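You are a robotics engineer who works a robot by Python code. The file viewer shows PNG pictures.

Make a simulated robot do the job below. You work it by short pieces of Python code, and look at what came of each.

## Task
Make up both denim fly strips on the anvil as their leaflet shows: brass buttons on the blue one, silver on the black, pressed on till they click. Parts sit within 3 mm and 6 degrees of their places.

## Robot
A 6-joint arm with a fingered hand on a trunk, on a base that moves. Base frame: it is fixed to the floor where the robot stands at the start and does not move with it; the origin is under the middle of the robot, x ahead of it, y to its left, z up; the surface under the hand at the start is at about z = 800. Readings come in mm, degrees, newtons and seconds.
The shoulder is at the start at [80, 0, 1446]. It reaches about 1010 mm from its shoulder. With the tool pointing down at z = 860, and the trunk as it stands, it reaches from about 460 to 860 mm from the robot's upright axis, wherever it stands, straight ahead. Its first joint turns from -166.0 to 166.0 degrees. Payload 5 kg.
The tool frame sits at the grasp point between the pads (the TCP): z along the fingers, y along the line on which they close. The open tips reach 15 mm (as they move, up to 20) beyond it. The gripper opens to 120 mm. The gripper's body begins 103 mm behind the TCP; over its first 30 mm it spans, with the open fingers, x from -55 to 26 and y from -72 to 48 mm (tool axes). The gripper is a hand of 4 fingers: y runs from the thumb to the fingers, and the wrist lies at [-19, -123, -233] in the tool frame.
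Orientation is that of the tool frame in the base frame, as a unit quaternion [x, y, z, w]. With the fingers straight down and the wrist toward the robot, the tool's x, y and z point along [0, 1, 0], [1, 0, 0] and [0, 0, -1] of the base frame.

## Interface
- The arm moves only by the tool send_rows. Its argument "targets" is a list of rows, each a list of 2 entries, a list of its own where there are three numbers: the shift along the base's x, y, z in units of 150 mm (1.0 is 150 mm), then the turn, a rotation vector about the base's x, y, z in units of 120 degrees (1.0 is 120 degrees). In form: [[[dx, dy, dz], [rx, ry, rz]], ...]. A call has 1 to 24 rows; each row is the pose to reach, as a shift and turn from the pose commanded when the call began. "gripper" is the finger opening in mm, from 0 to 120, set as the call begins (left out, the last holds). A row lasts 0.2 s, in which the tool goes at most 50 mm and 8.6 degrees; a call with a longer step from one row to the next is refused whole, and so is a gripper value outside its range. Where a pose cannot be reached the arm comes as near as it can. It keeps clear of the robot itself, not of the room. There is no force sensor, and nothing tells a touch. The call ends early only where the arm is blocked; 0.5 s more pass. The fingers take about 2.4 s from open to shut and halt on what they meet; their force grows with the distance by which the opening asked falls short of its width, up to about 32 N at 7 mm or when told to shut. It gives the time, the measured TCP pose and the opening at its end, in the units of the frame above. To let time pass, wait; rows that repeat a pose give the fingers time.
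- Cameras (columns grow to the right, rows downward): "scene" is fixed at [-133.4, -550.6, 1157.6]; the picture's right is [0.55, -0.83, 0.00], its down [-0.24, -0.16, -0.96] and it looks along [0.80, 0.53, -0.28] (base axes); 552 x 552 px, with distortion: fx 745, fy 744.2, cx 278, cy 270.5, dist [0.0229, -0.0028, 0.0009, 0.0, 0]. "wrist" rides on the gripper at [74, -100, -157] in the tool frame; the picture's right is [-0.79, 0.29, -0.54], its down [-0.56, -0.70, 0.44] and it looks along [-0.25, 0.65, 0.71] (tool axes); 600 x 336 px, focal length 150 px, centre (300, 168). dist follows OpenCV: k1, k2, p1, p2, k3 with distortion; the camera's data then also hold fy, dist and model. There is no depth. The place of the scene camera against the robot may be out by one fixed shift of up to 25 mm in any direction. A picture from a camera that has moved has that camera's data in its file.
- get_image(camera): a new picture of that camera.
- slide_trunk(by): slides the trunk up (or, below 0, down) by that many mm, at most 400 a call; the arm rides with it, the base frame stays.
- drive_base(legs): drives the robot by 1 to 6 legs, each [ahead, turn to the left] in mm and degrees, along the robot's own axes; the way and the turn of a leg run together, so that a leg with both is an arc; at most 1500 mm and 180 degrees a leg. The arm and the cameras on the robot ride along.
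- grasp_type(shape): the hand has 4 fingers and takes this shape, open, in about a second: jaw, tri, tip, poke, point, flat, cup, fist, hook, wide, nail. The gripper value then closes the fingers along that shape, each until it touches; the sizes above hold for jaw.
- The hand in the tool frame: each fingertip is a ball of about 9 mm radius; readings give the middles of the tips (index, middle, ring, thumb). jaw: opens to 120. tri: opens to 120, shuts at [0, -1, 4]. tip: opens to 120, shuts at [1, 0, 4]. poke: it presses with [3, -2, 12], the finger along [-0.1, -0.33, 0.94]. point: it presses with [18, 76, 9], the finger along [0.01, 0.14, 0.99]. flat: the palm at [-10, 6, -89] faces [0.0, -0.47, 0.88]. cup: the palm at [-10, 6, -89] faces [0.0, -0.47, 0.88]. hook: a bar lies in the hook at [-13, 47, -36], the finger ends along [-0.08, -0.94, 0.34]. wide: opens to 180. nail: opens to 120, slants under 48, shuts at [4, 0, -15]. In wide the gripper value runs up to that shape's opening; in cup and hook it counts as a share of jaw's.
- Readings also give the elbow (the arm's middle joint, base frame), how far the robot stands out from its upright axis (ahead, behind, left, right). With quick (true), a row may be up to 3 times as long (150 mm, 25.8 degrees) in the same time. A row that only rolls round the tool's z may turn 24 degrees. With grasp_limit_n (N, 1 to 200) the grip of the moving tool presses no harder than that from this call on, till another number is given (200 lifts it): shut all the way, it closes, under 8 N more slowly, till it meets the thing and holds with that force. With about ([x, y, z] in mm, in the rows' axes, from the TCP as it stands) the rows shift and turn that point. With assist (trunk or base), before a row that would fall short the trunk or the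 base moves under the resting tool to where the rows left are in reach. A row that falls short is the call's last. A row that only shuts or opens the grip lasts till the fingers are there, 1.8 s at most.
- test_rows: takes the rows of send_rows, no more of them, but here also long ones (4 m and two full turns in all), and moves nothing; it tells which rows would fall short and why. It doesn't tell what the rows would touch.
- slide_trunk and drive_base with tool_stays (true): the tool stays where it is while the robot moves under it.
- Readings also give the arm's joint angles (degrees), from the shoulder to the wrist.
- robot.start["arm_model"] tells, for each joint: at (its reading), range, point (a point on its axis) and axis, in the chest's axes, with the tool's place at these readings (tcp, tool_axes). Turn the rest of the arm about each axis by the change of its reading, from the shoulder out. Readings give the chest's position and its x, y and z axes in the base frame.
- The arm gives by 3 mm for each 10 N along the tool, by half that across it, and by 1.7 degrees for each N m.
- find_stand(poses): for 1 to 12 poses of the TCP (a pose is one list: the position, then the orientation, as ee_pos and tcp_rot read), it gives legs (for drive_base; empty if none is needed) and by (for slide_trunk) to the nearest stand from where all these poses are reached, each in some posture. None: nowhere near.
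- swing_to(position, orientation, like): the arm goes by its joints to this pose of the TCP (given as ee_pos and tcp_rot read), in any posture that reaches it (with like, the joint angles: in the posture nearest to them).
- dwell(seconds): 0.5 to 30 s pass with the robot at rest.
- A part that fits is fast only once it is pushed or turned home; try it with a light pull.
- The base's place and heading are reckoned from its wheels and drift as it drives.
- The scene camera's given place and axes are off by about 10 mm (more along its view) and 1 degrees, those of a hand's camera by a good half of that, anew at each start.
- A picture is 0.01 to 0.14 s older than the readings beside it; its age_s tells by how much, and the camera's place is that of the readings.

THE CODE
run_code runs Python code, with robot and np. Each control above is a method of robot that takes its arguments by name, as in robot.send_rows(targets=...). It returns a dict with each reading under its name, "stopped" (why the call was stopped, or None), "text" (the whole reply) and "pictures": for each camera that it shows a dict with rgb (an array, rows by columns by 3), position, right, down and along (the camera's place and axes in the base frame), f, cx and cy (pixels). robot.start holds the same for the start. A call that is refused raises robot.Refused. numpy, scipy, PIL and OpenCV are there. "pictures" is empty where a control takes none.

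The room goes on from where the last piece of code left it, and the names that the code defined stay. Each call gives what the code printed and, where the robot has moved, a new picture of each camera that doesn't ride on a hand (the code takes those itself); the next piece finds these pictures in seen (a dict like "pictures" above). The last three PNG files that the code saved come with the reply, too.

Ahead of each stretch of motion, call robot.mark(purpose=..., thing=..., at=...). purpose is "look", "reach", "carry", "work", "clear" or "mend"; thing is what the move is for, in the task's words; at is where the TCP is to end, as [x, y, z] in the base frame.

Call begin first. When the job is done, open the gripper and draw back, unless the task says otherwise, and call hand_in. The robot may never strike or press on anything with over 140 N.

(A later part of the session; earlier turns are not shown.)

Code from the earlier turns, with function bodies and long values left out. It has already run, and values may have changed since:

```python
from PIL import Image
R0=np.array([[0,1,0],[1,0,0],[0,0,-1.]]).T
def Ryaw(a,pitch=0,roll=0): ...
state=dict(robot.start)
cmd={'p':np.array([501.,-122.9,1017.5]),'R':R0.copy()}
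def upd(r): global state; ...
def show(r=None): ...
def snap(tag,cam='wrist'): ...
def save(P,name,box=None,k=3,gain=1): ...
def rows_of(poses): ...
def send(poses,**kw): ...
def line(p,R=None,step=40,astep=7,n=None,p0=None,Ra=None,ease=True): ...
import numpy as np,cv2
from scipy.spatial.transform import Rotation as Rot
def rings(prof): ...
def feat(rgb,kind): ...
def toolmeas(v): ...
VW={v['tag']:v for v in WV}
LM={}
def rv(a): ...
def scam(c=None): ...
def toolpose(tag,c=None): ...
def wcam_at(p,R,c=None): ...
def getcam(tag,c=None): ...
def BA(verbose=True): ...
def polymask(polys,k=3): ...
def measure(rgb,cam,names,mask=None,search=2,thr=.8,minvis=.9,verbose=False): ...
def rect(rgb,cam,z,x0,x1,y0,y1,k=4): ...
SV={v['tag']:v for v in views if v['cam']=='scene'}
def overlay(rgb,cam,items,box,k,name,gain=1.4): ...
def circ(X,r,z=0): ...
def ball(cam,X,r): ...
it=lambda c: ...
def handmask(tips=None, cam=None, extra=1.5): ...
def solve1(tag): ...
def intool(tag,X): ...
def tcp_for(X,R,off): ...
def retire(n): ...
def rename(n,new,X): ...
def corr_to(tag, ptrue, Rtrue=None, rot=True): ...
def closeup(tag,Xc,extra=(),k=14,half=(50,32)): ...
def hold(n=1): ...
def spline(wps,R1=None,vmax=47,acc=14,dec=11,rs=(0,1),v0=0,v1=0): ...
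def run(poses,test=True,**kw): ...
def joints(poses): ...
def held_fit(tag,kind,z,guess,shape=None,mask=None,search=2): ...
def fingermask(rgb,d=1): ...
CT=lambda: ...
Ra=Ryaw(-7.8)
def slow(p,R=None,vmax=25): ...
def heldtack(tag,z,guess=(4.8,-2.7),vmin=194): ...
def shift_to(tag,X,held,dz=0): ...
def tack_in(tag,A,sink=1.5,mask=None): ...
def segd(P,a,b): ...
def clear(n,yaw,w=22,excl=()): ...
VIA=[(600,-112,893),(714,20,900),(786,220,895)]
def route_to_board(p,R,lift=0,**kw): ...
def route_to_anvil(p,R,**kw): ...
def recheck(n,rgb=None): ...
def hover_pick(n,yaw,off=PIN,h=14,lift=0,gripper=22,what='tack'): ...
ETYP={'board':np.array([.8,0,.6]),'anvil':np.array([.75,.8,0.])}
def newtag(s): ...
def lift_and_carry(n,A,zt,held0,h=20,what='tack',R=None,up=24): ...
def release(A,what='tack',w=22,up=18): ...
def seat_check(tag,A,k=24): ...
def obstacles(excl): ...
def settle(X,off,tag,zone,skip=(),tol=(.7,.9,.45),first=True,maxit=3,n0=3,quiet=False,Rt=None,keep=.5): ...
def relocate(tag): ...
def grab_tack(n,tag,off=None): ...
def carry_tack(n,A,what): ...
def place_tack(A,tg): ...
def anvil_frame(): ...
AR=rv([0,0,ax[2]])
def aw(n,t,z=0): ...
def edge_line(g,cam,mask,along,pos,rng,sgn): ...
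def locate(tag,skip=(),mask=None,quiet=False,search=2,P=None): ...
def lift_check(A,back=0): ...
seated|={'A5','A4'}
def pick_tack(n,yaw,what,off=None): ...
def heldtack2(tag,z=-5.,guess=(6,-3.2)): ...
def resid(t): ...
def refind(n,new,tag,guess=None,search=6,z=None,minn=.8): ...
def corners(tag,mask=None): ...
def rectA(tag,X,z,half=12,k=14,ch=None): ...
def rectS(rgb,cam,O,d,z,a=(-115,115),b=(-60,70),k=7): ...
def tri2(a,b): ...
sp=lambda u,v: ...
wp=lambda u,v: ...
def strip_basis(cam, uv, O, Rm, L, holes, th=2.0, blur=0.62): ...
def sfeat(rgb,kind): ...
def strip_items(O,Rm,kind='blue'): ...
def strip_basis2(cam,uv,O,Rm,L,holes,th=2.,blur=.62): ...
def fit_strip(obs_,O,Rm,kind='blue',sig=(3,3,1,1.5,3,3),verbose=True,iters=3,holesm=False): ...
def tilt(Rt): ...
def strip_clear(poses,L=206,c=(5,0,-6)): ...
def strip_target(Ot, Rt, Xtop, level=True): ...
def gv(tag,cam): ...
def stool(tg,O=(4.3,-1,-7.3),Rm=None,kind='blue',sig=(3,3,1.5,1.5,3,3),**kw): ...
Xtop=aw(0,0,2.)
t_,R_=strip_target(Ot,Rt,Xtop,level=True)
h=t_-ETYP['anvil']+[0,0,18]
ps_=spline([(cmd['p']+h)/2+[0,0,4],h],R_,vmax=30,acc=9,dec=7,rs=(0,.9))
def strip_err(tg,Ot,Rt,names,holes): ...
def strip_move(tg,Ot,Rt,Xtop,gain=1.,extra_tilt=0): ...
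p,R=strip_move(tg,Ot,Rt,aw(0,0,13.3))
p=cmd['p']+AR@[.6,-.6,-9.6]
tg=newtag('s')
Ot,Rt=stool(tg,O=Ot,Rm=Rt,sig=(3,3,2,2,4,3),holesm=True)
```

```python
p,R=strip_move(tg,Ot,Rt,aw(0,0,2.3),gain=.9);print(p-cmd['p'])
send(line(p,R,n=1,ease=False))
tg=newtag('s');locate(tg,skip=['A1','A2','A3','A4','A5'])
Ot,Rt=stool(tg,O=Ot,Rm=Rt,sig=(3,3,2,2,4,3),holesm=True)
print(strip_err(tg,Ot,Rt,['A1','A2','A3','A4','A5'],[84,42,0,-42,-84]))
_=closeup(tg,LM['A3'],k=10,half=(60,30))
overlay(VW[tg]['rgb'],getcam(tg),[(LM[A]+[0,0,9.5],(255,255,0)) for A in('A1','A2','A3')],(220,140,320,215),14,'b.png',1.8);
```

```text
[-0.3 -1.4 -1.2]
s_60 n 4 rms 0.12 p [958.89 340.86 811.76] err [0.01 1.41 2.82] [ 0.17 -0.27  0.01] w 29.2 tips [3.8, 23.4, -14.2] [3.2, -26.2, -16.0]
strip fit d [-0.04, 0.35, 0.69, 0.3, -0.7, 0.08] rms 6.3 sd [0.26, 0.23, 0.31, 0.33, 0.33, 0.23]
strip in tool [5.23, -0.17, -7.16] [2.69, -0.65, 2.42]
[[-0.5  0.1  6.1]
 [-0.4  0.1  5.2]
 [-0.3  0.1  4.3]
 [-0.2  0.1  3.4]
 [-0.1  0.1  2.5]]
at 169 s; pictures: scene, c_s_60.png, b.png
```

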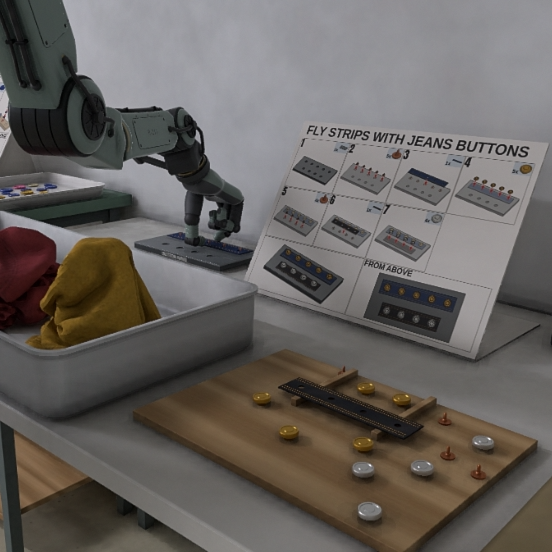

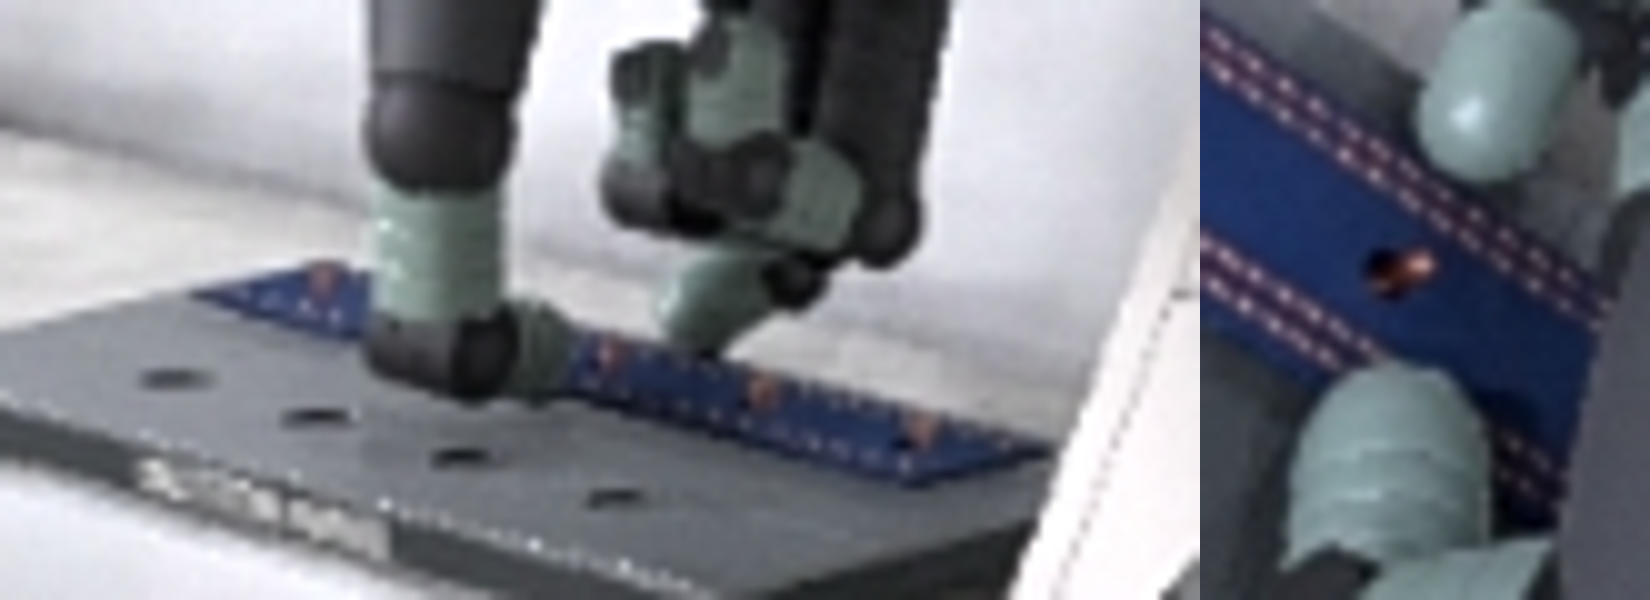

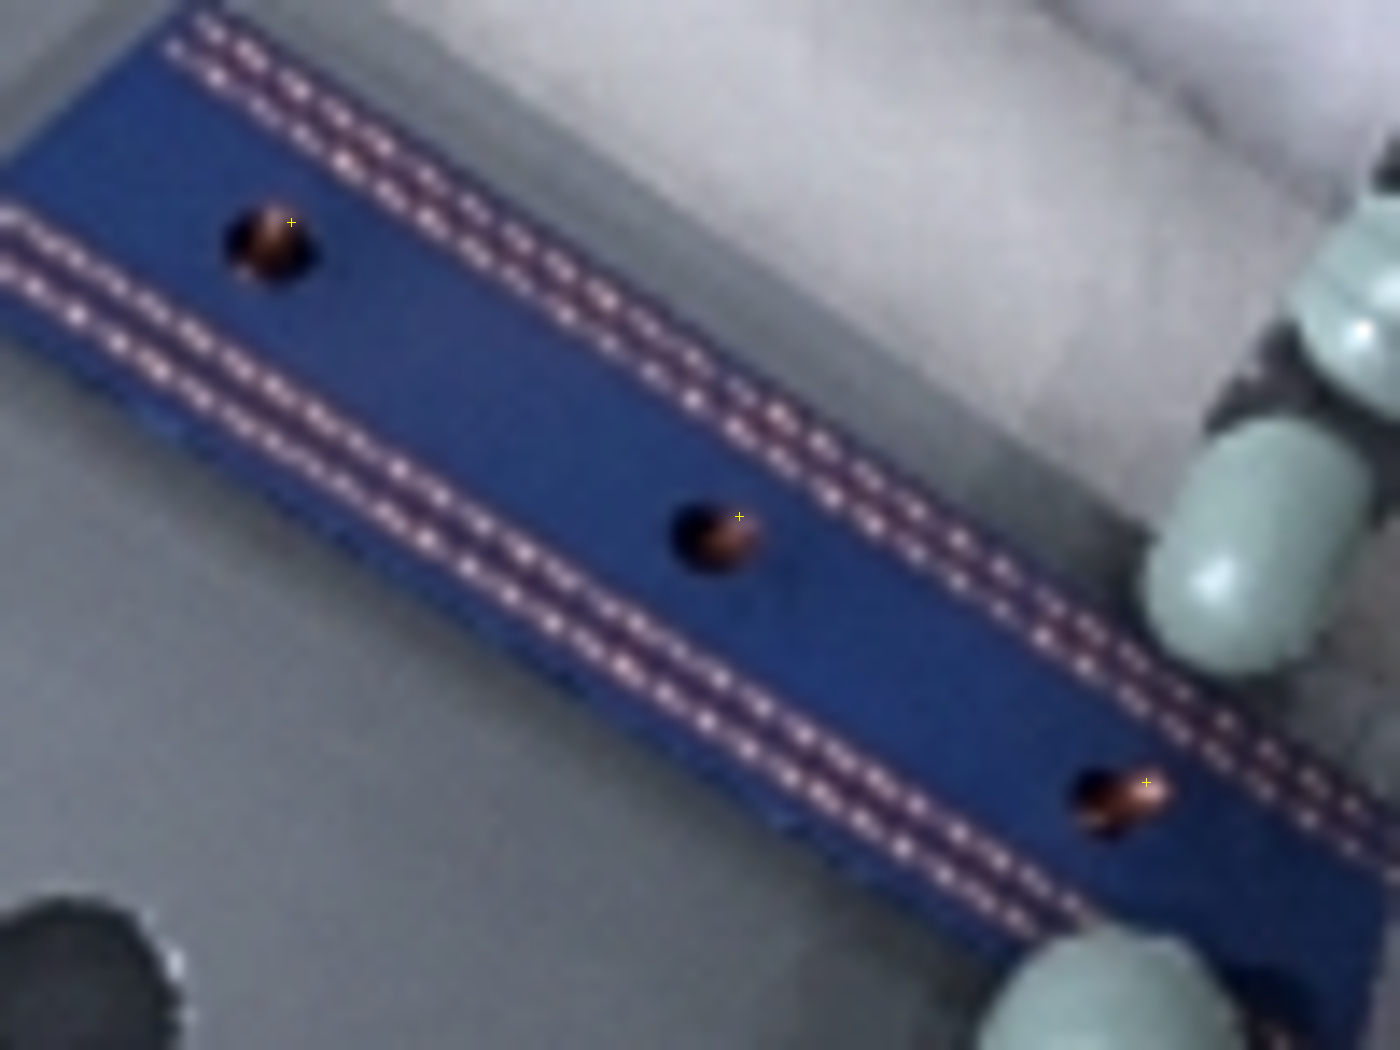

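```python
Rs=np.c_[AR[:,1],-AR[:,0],AR[:,2]]
u,v=scam().proj(LM['A3']).astype(int)
ims=[]
for t in('s_58','s_59','s_60'):
    it=strip_items(aw(0,0,2),Rs)[:1]+[(LM[A]+[0,0,9.5],(255,255,0)) for A in('A1','A2','A3','A4','A5')]
    ims.append(overlay(SV[t]['rgb'],scam(),it,(u-50,v-18,u+50,v+16),16,None,1.8))
Image.fromarray(np.vstack(ims)).save('a.png')
u,v=scam().proj(LM['T6']).astype(int)
ims=[overlay(SV['s_60']['rgb'],scam(),[],(u-14,v-20,u+14,v+8),20,None,1.8) for u,v in[scam().proj(LM[n]).astype(int) for n in('T6','T7','T8')]]
Image.fromarray(np.hstack(ims)).save('b.png')
```

```text
at 169 s; pictures: a.png, b.png
```

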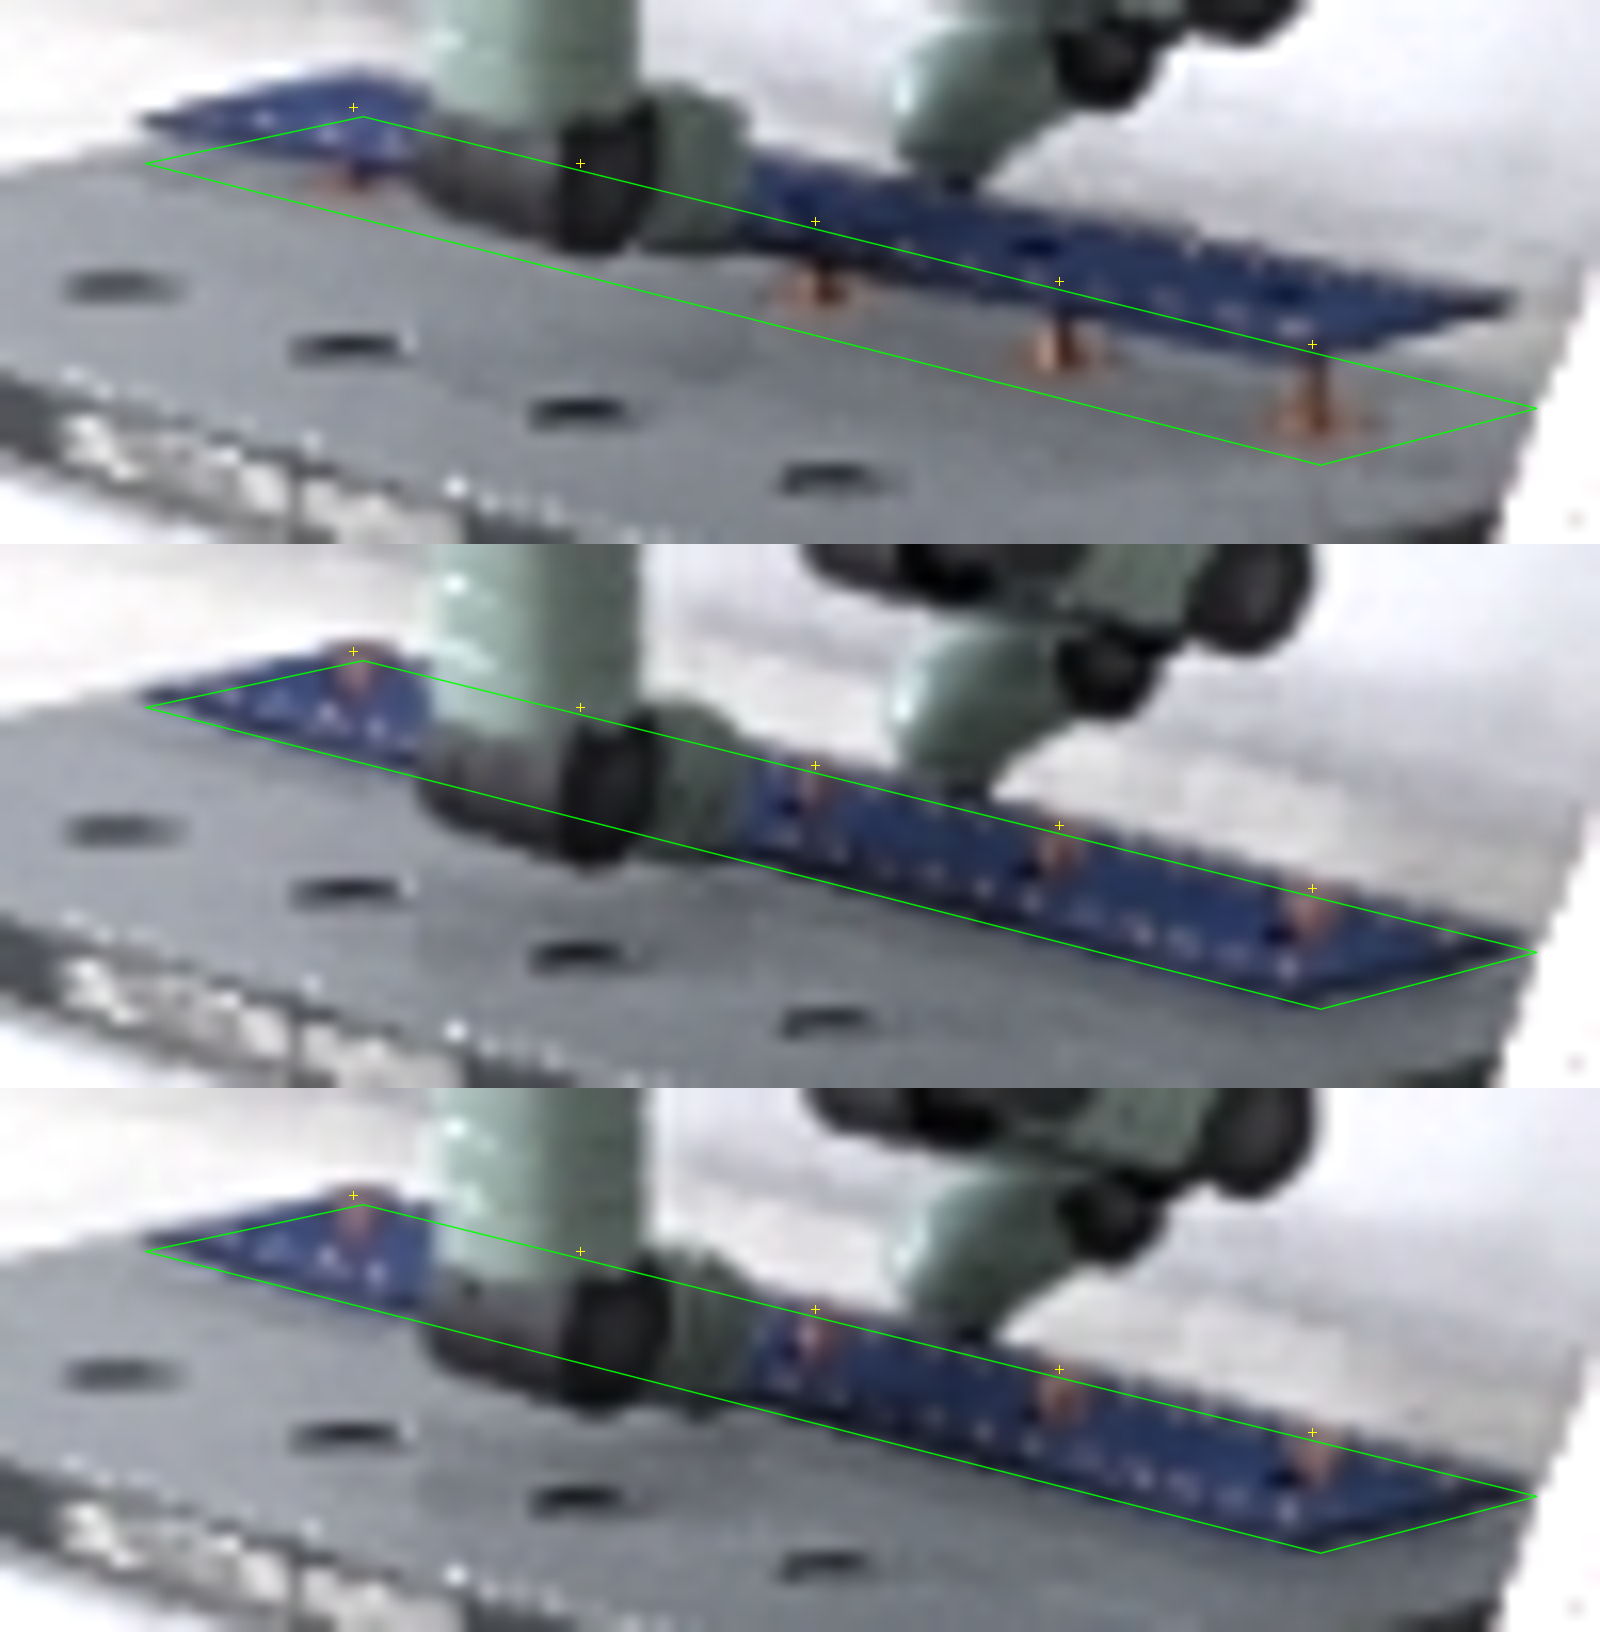

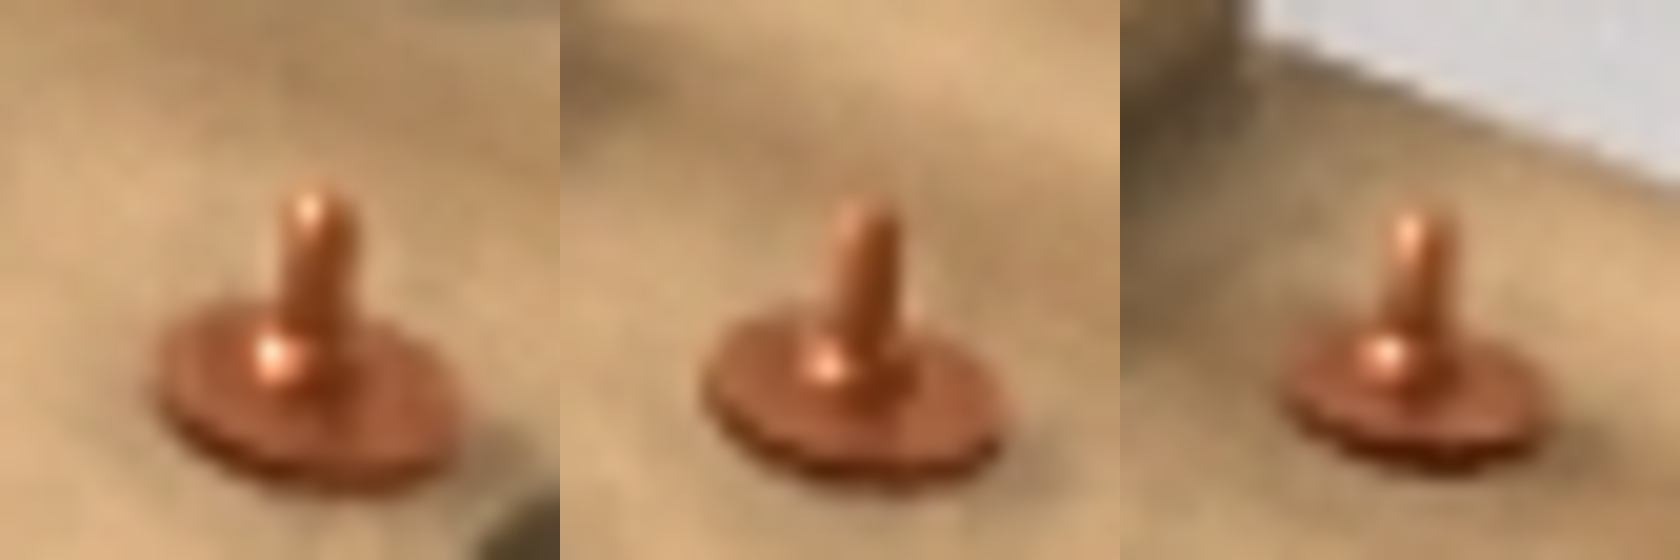

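```python
robot.mark(purpose='clear',thing='blue fly strip',at=(cmd['p']+[0,0,22]).tolist())
send(hold(),gripper=38)
tg=newtag('o');seated.clear();locate(tg);SV[tg]=snap(tg,'scene')
send(line(cmd['p']+[0,0,22],Ra,n=3))
tg2=newtag('u');locate(tg2);SV[tg2]=snap(tg2,'scene')
u,v=scam().proj(LM['A3']).astype(int)
ims=[]
for t in(tg,tg2):
    it=strip_items(aw(0,0,2),Rs)[:1]+[(LM[A]+[0,0,9.5],(255,255,0)) for A in('A1','A2','A3','A4','A5')]
    ims.append(overlay(SV[t]['rgb'],scam(),it,(u-50,v-18,u+50,v+16),16,None,1.8))
Image.fromarray(np.vstack(ims)).save('a.png')
overlay(VW[tg2]['rgb'],getcam(tg2),strip_items(aw(0,0,2),Rs)+[(LM[A]+[0,0,9.5],(255,255,0)) for A in('A1','A2','A3')],(220,150,340,235),13,'b.png',1.8);
```

```text
o_61 n 4 rms 0.07 p [958.76 340.87 810.3 ] err [-0.12  1.42  1.35] [ 0.18 -0.09  0.06] w 37.2 tips [3.1, 28.3, -14.7] [3.3, -28.9, -15.9]
u_62 n 4 rms 0.07 p [957.92 339.67 833.51] err [-0.96  0.22  2.56] [-0.04 -0.12 -0.21] w 37.9 tips [3.1, 28.3, -14.7] [3.3, -28.9, -15.9]
at 171 s; pictures: scene, a.png, b.png
```

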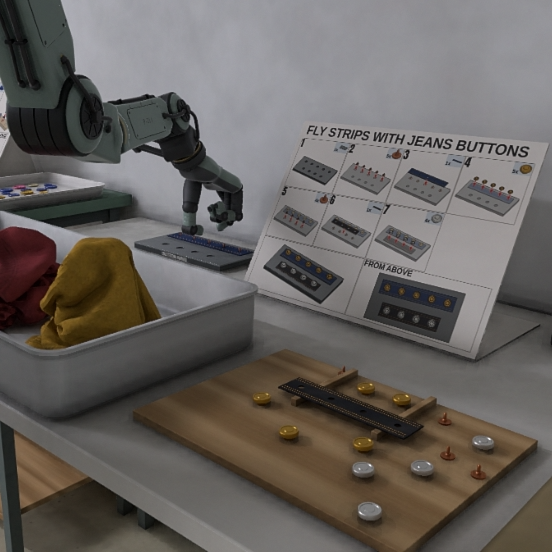

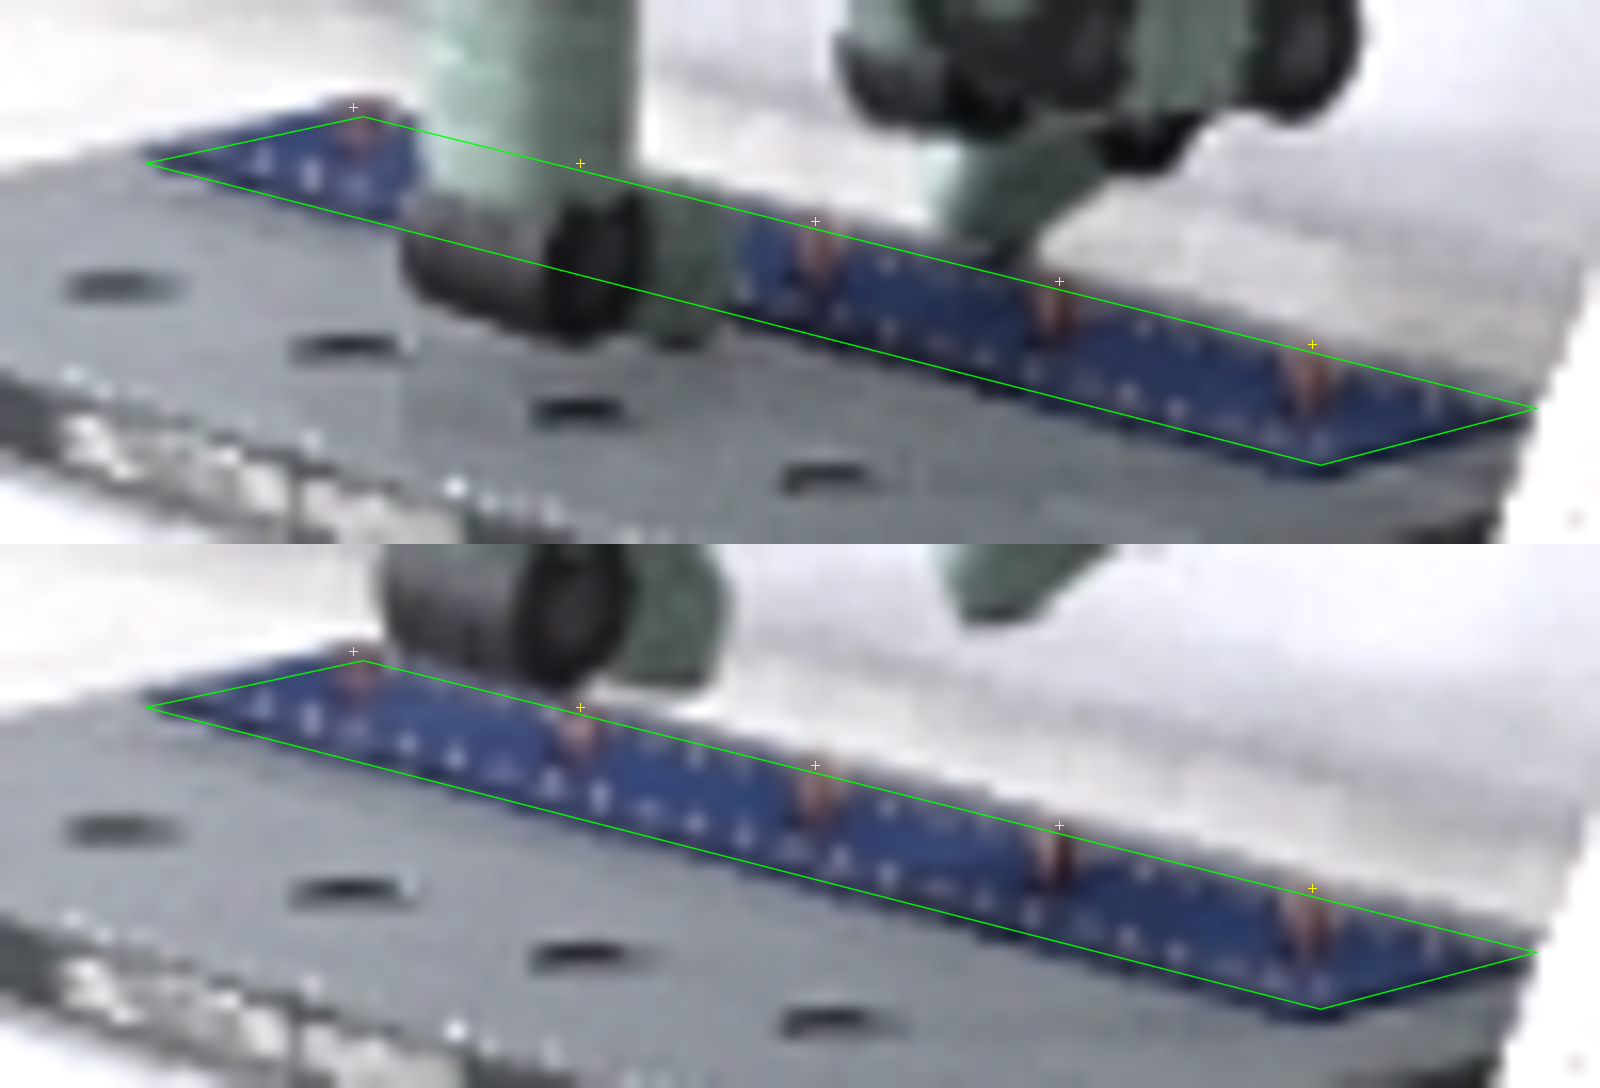

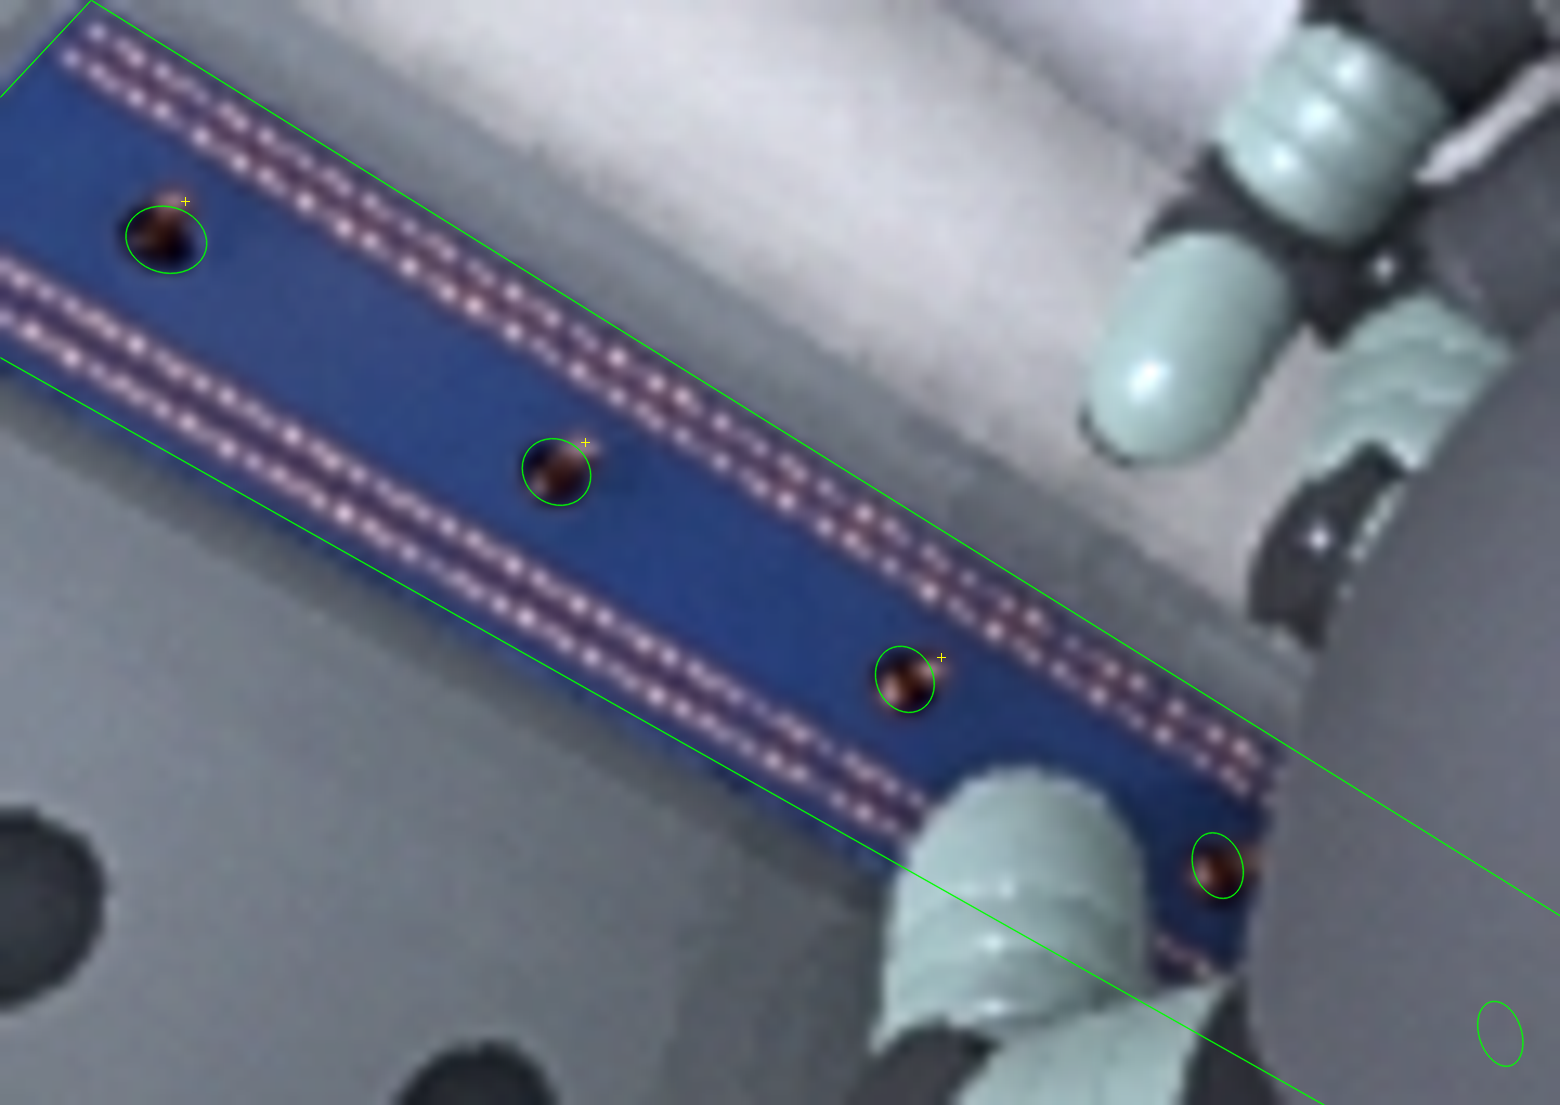

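```python
for n in('G6','G2','G3','G4','G5'): recheck(n)
robot.mark(purpose='reach',thing='brass button',at=(LM['G6']+[0,0,13]).tolist())
run(spline([cmd['p']+[-18,-6,28],cmd['p']+[-60,-25,52]],vmax=40,acc=16,dec=14))
r=upd(robot.grasp_type(shape='tip'));show(r);print(r['fingertips'],r['text'][-900:])
Wx=snap('tipw');Sx=snap('tips','scene');save(Wx,'b.png',k=3,gain=1.3);save(Sx,'a.png',box=(110,120,270,280),k=7,gain=1.5)
```

```text
G6 scene offset px [0.27, 0.11]
G2 scene offset px [0.13, 0.08]
G3 scene offset px [0.14, 0.03]
G4 scene offset px [0.04, 0.11]
G5 scene offset px [0.16, 0.01]
t 173.5 p [900.2, 313.2, 884.4] rv [ 0.  0. -8.] w 110.7 q [-32.2, 9.2, 0.0, 95.1, -16.5, -70.9, 27.0] elb [451.1, 202.9, 1072.1] cz [277.6, 192.0, 1467.8] base [279.4, 191.6, -13.9] stop None
[[0.7, 63.2, 5.3], [-10.8, -5.0, -56.9], [-32.5, -8.2, -64.9], [0.8, -67.8, 3.0]] time: 173.5
ee_pos: [900.2, 313.2, 884.4]
tcp_rot: [0.755, 0.656, 0.0, 0.0]
width: 110.7
shape: tip
fingertips: [[0.7, 63.2, 5.3], [-10.8, -5.0, -56.9], [-32.5, -8.2, -64.9], [0.8, -67.8, 3.0]]
joint angles: [-32.2, 9.2, 0.0, 95.1, -16.5, -70.9, 27.0]
elbow: [451.1, 202.9, 1072.1]
trunk travel left (down, up): [-746.0, 94.0]
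robot x, y, heading: [279.4, 191.6, -13.9]
stands out: [650.0, 296.0, 346.0, 338.0]
chest position: [277.6, 192.0, 1467.8]
chest axes: [[0.9706, -0.2405, 0.0], [0.2405, 0.9706, -0.0001], [0.0001, 0.0001, 1.0]]
at 174 s; pictures: scene, b.png, a.png
```

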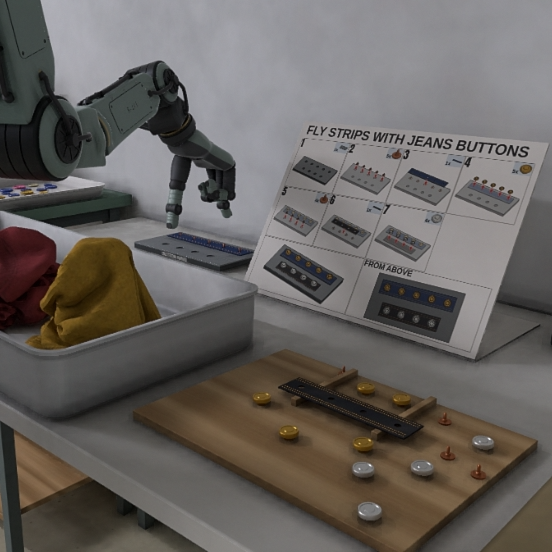

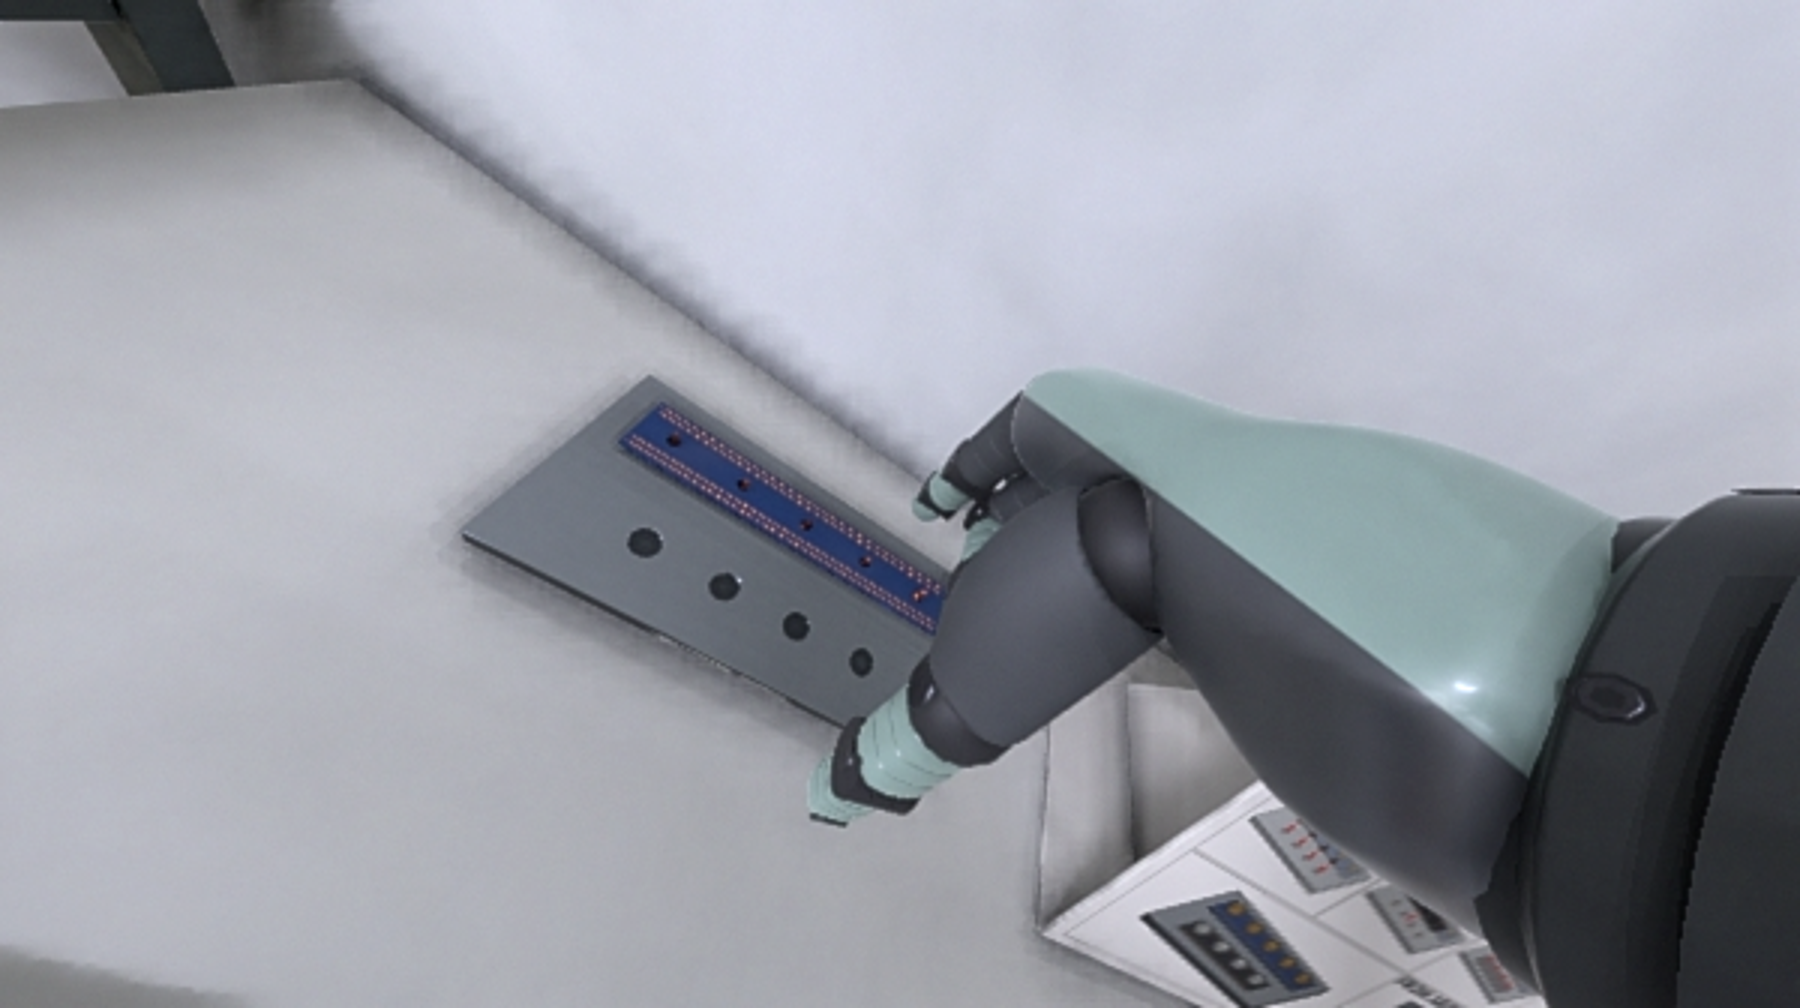

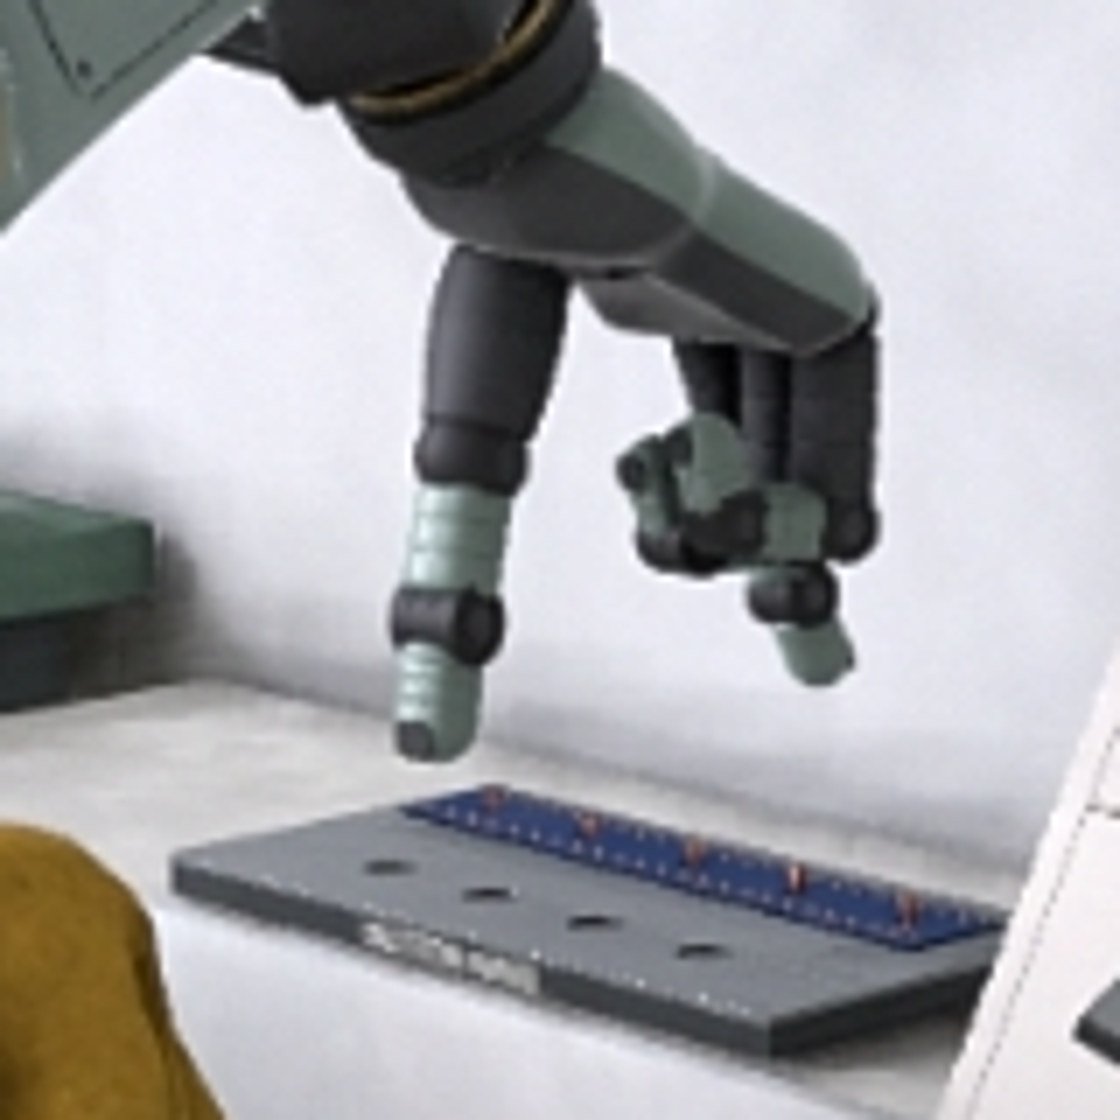

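```python
def clear2(n,yaw,w=32,excl=()):
    P,r=obstacles({n,*excl});R=Ryaw(yaw)[:2,:2];Q=(P-LM[n][:2])@R;h=w/2+9.5
    return min((segd(Q,(0,-10),(0,-h-4))-r-11).min(),(segd(Q,(0,10),(0,h+4))-r-10).min())
for n in('G6','G2','G3','G4','G5'):
    print(n,[(y,round(clear2(n,y),1)) for y in(-60,-45,-30,-15,-8,0,15,30,45)])
TIP=np.array([.8,0,14.3])
VIA_nail=[tuple(v) for v in VIA];VIA=[(v[0],v[1],v[2]+10) for v in VIA_nail]
R=Ryaw(30);t=tcp_for(LM['G6'],R,TIP);h=t+[0,0,17]
w_=[np.array(v) for v in VIA[:0:-1]]+[np.array([600,-100,900]),h+[28,3,22],h]
ps_=spline(w_,R,vmax=49,acc=16,dec=10,rs=(.3,.93));print(len(ps_));print(robot.test_rows(targets=rows_of(ps_))['text'])
print(joints(ps_)[::2].round(0))
```

```text
G6 [(-60, np.float64(-6.2)), (-45, np.float64(-8.0)), (-30, np.float64(-10.3)), (-15, np.float64(-7.8)), (-8, np.float64(-5.3)), (0, np.float64(-1.9)), (15, np.float64(5.5)), (30, np.float64(12.8)), (45, np.float64(17.6))]
G2 [(-60, np.float64(26.2)), (-45, np.float64(27.3)), (-30, np.float64(23.6)), (-15, np.float64(21.8)), (-8, np.float64(21.7)), (0, np.float64(22.0)), (15, np.float64(24.2)), (30, np.float64(26.9)), (45, np.float64(29.2))]
G3 [(-60, np.float64(5.0)), (-45, np.float64(-2.2)), (-30, np.float64(-7.8)), (-15, np.float64(-10.1)), (-8, np.float64(-10.7)), (0, np.float64(-12.9)), (15, np.float64(-7.7)), (30, np.float64(-4.3)), (45, np.float64(-1.0))]
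G4 [(-60, np.float64(-1.1)), (-45, np.float64(1.0)), (-30, np.float64(-2.6)), (-15, np.float64(-4.5)), (-8, np.float64(-4.7)), (0, np.float64(-4.3)), (15, np.float64(-2.1)), (30, np.float64(1.9)), (45, np.float64(-0.4))]
G5 [(-60, np.float64(-12.5)), (-45, np.float64(-7.0)), (-30, np.float64(-0.2)), (-15, np.float64(-1.3)), (-8, np.float64(-1.5)), (0, np.float64(-1.2)), (15, np.float64(-2.3)), (30, np.float64(-8.9)), (45, np.float64(-14.0))]
18
every row is in reach
fingertips at the last pose, as now bent (base frame): [[521.0, -94.0, 837.0], [467.0, -138.0, 897.0], [475.0, -158.0, 906.0], [405.0, -161.0, 839.0]]
[[ 891.  310.  885.  -32.    8.    0.   96.  -16.  -71.   27.    0.  444.  202. 1070.]
 [ 836.  273.  896.  -29.   -0.    0.  108.  -14.  -74.   23.    0.  389.  182. 1061.]
 [ 775.  199.  906.  -19.  -10.    0.  120.   -8.  -74.   12.    0.  319.  169. 1060.]
 [ 745.  106.  909.    2.  -13.    0.  123.    8.  -74.  -12.    0.  302.  187. 1062.]
 [ 711.   15.  910.   25.   -9.    0.  120.   25.  -83.  -41.    0.  330.  190. 1060.]
 [ 652.  -63.  906.   43.   -4.    0.  114.   35.  -96.  -65.    0.  358.  163. 1059.]
 [ 569. -109.  893.   58.   -1.    0.  108.   39. -109.  -85.    0.  363.  140. 1060.]
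 [ 499. -122.  865.   69.   -0.    0.  103.   37. -114. -100.    0.  358.  137. 1060.]
 [ 469. -126.  843.   73.   -1.    0.  100.   36. -113. -107.    0.  355.  137. 1060.]]
at 177 s; pictures: scene
```

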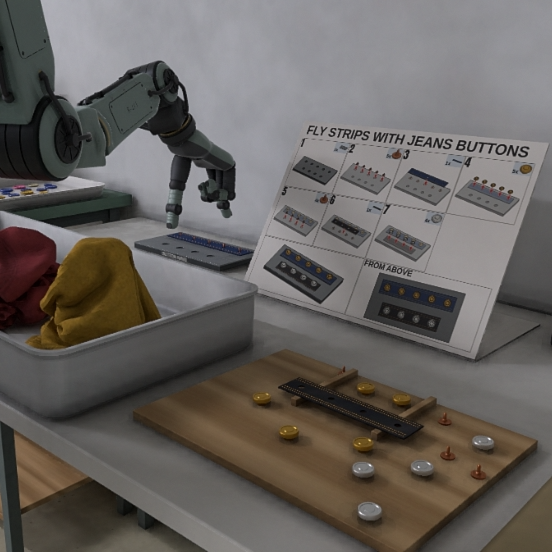

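```python
R=Ryaw(22);t=tcp_for(LM['G6'],R,TIP);h=t+[0,0,17]
w_=[np.array(v) for v in VIA[:0:-1]]+[np.array([600,-100,900]),h+[28,3,22],h]
ps_=spline(w_,R,vmax=49,acc=16,dec=10,rs=(.3,.93))
run(ps_,gripper=32,grasp_limit_n=200);show(state);print(state['fingertips'])
Wx=snap('G6h');Sx=snap('G6h','scene');SV['G6h']=Sx
save(Wx,'b.png',box=(220,110,420,290),k=7,gain=1.4)
u,v=scam().proj(LM['G6']).astype(int);save(Sx,'a.png',box=(u-70,v-110,u+70,v+25),k=8,gain=1.5)
```

```text
t 183.1 p [465.7, -125.9, 840.1] rv [-0.2 -0.2 21.9] w 29.9 q [75.4, -2.8, 0.0, 101.8, 36.9, -109.8, -101.8] elb [353.2, 155.2, 1059.5] cz [277.5, 191.8, 1467.8] base [279.5, 191.6, -13.9] stop None
[[0.8, 25.0, 5.1], [-11.1, -3.6, -56.5], [-32.5, -8.2, -64.9], [0.5, -25.7, 4.6]]
at 183 s; pictures: scene, b.png, a.png
```

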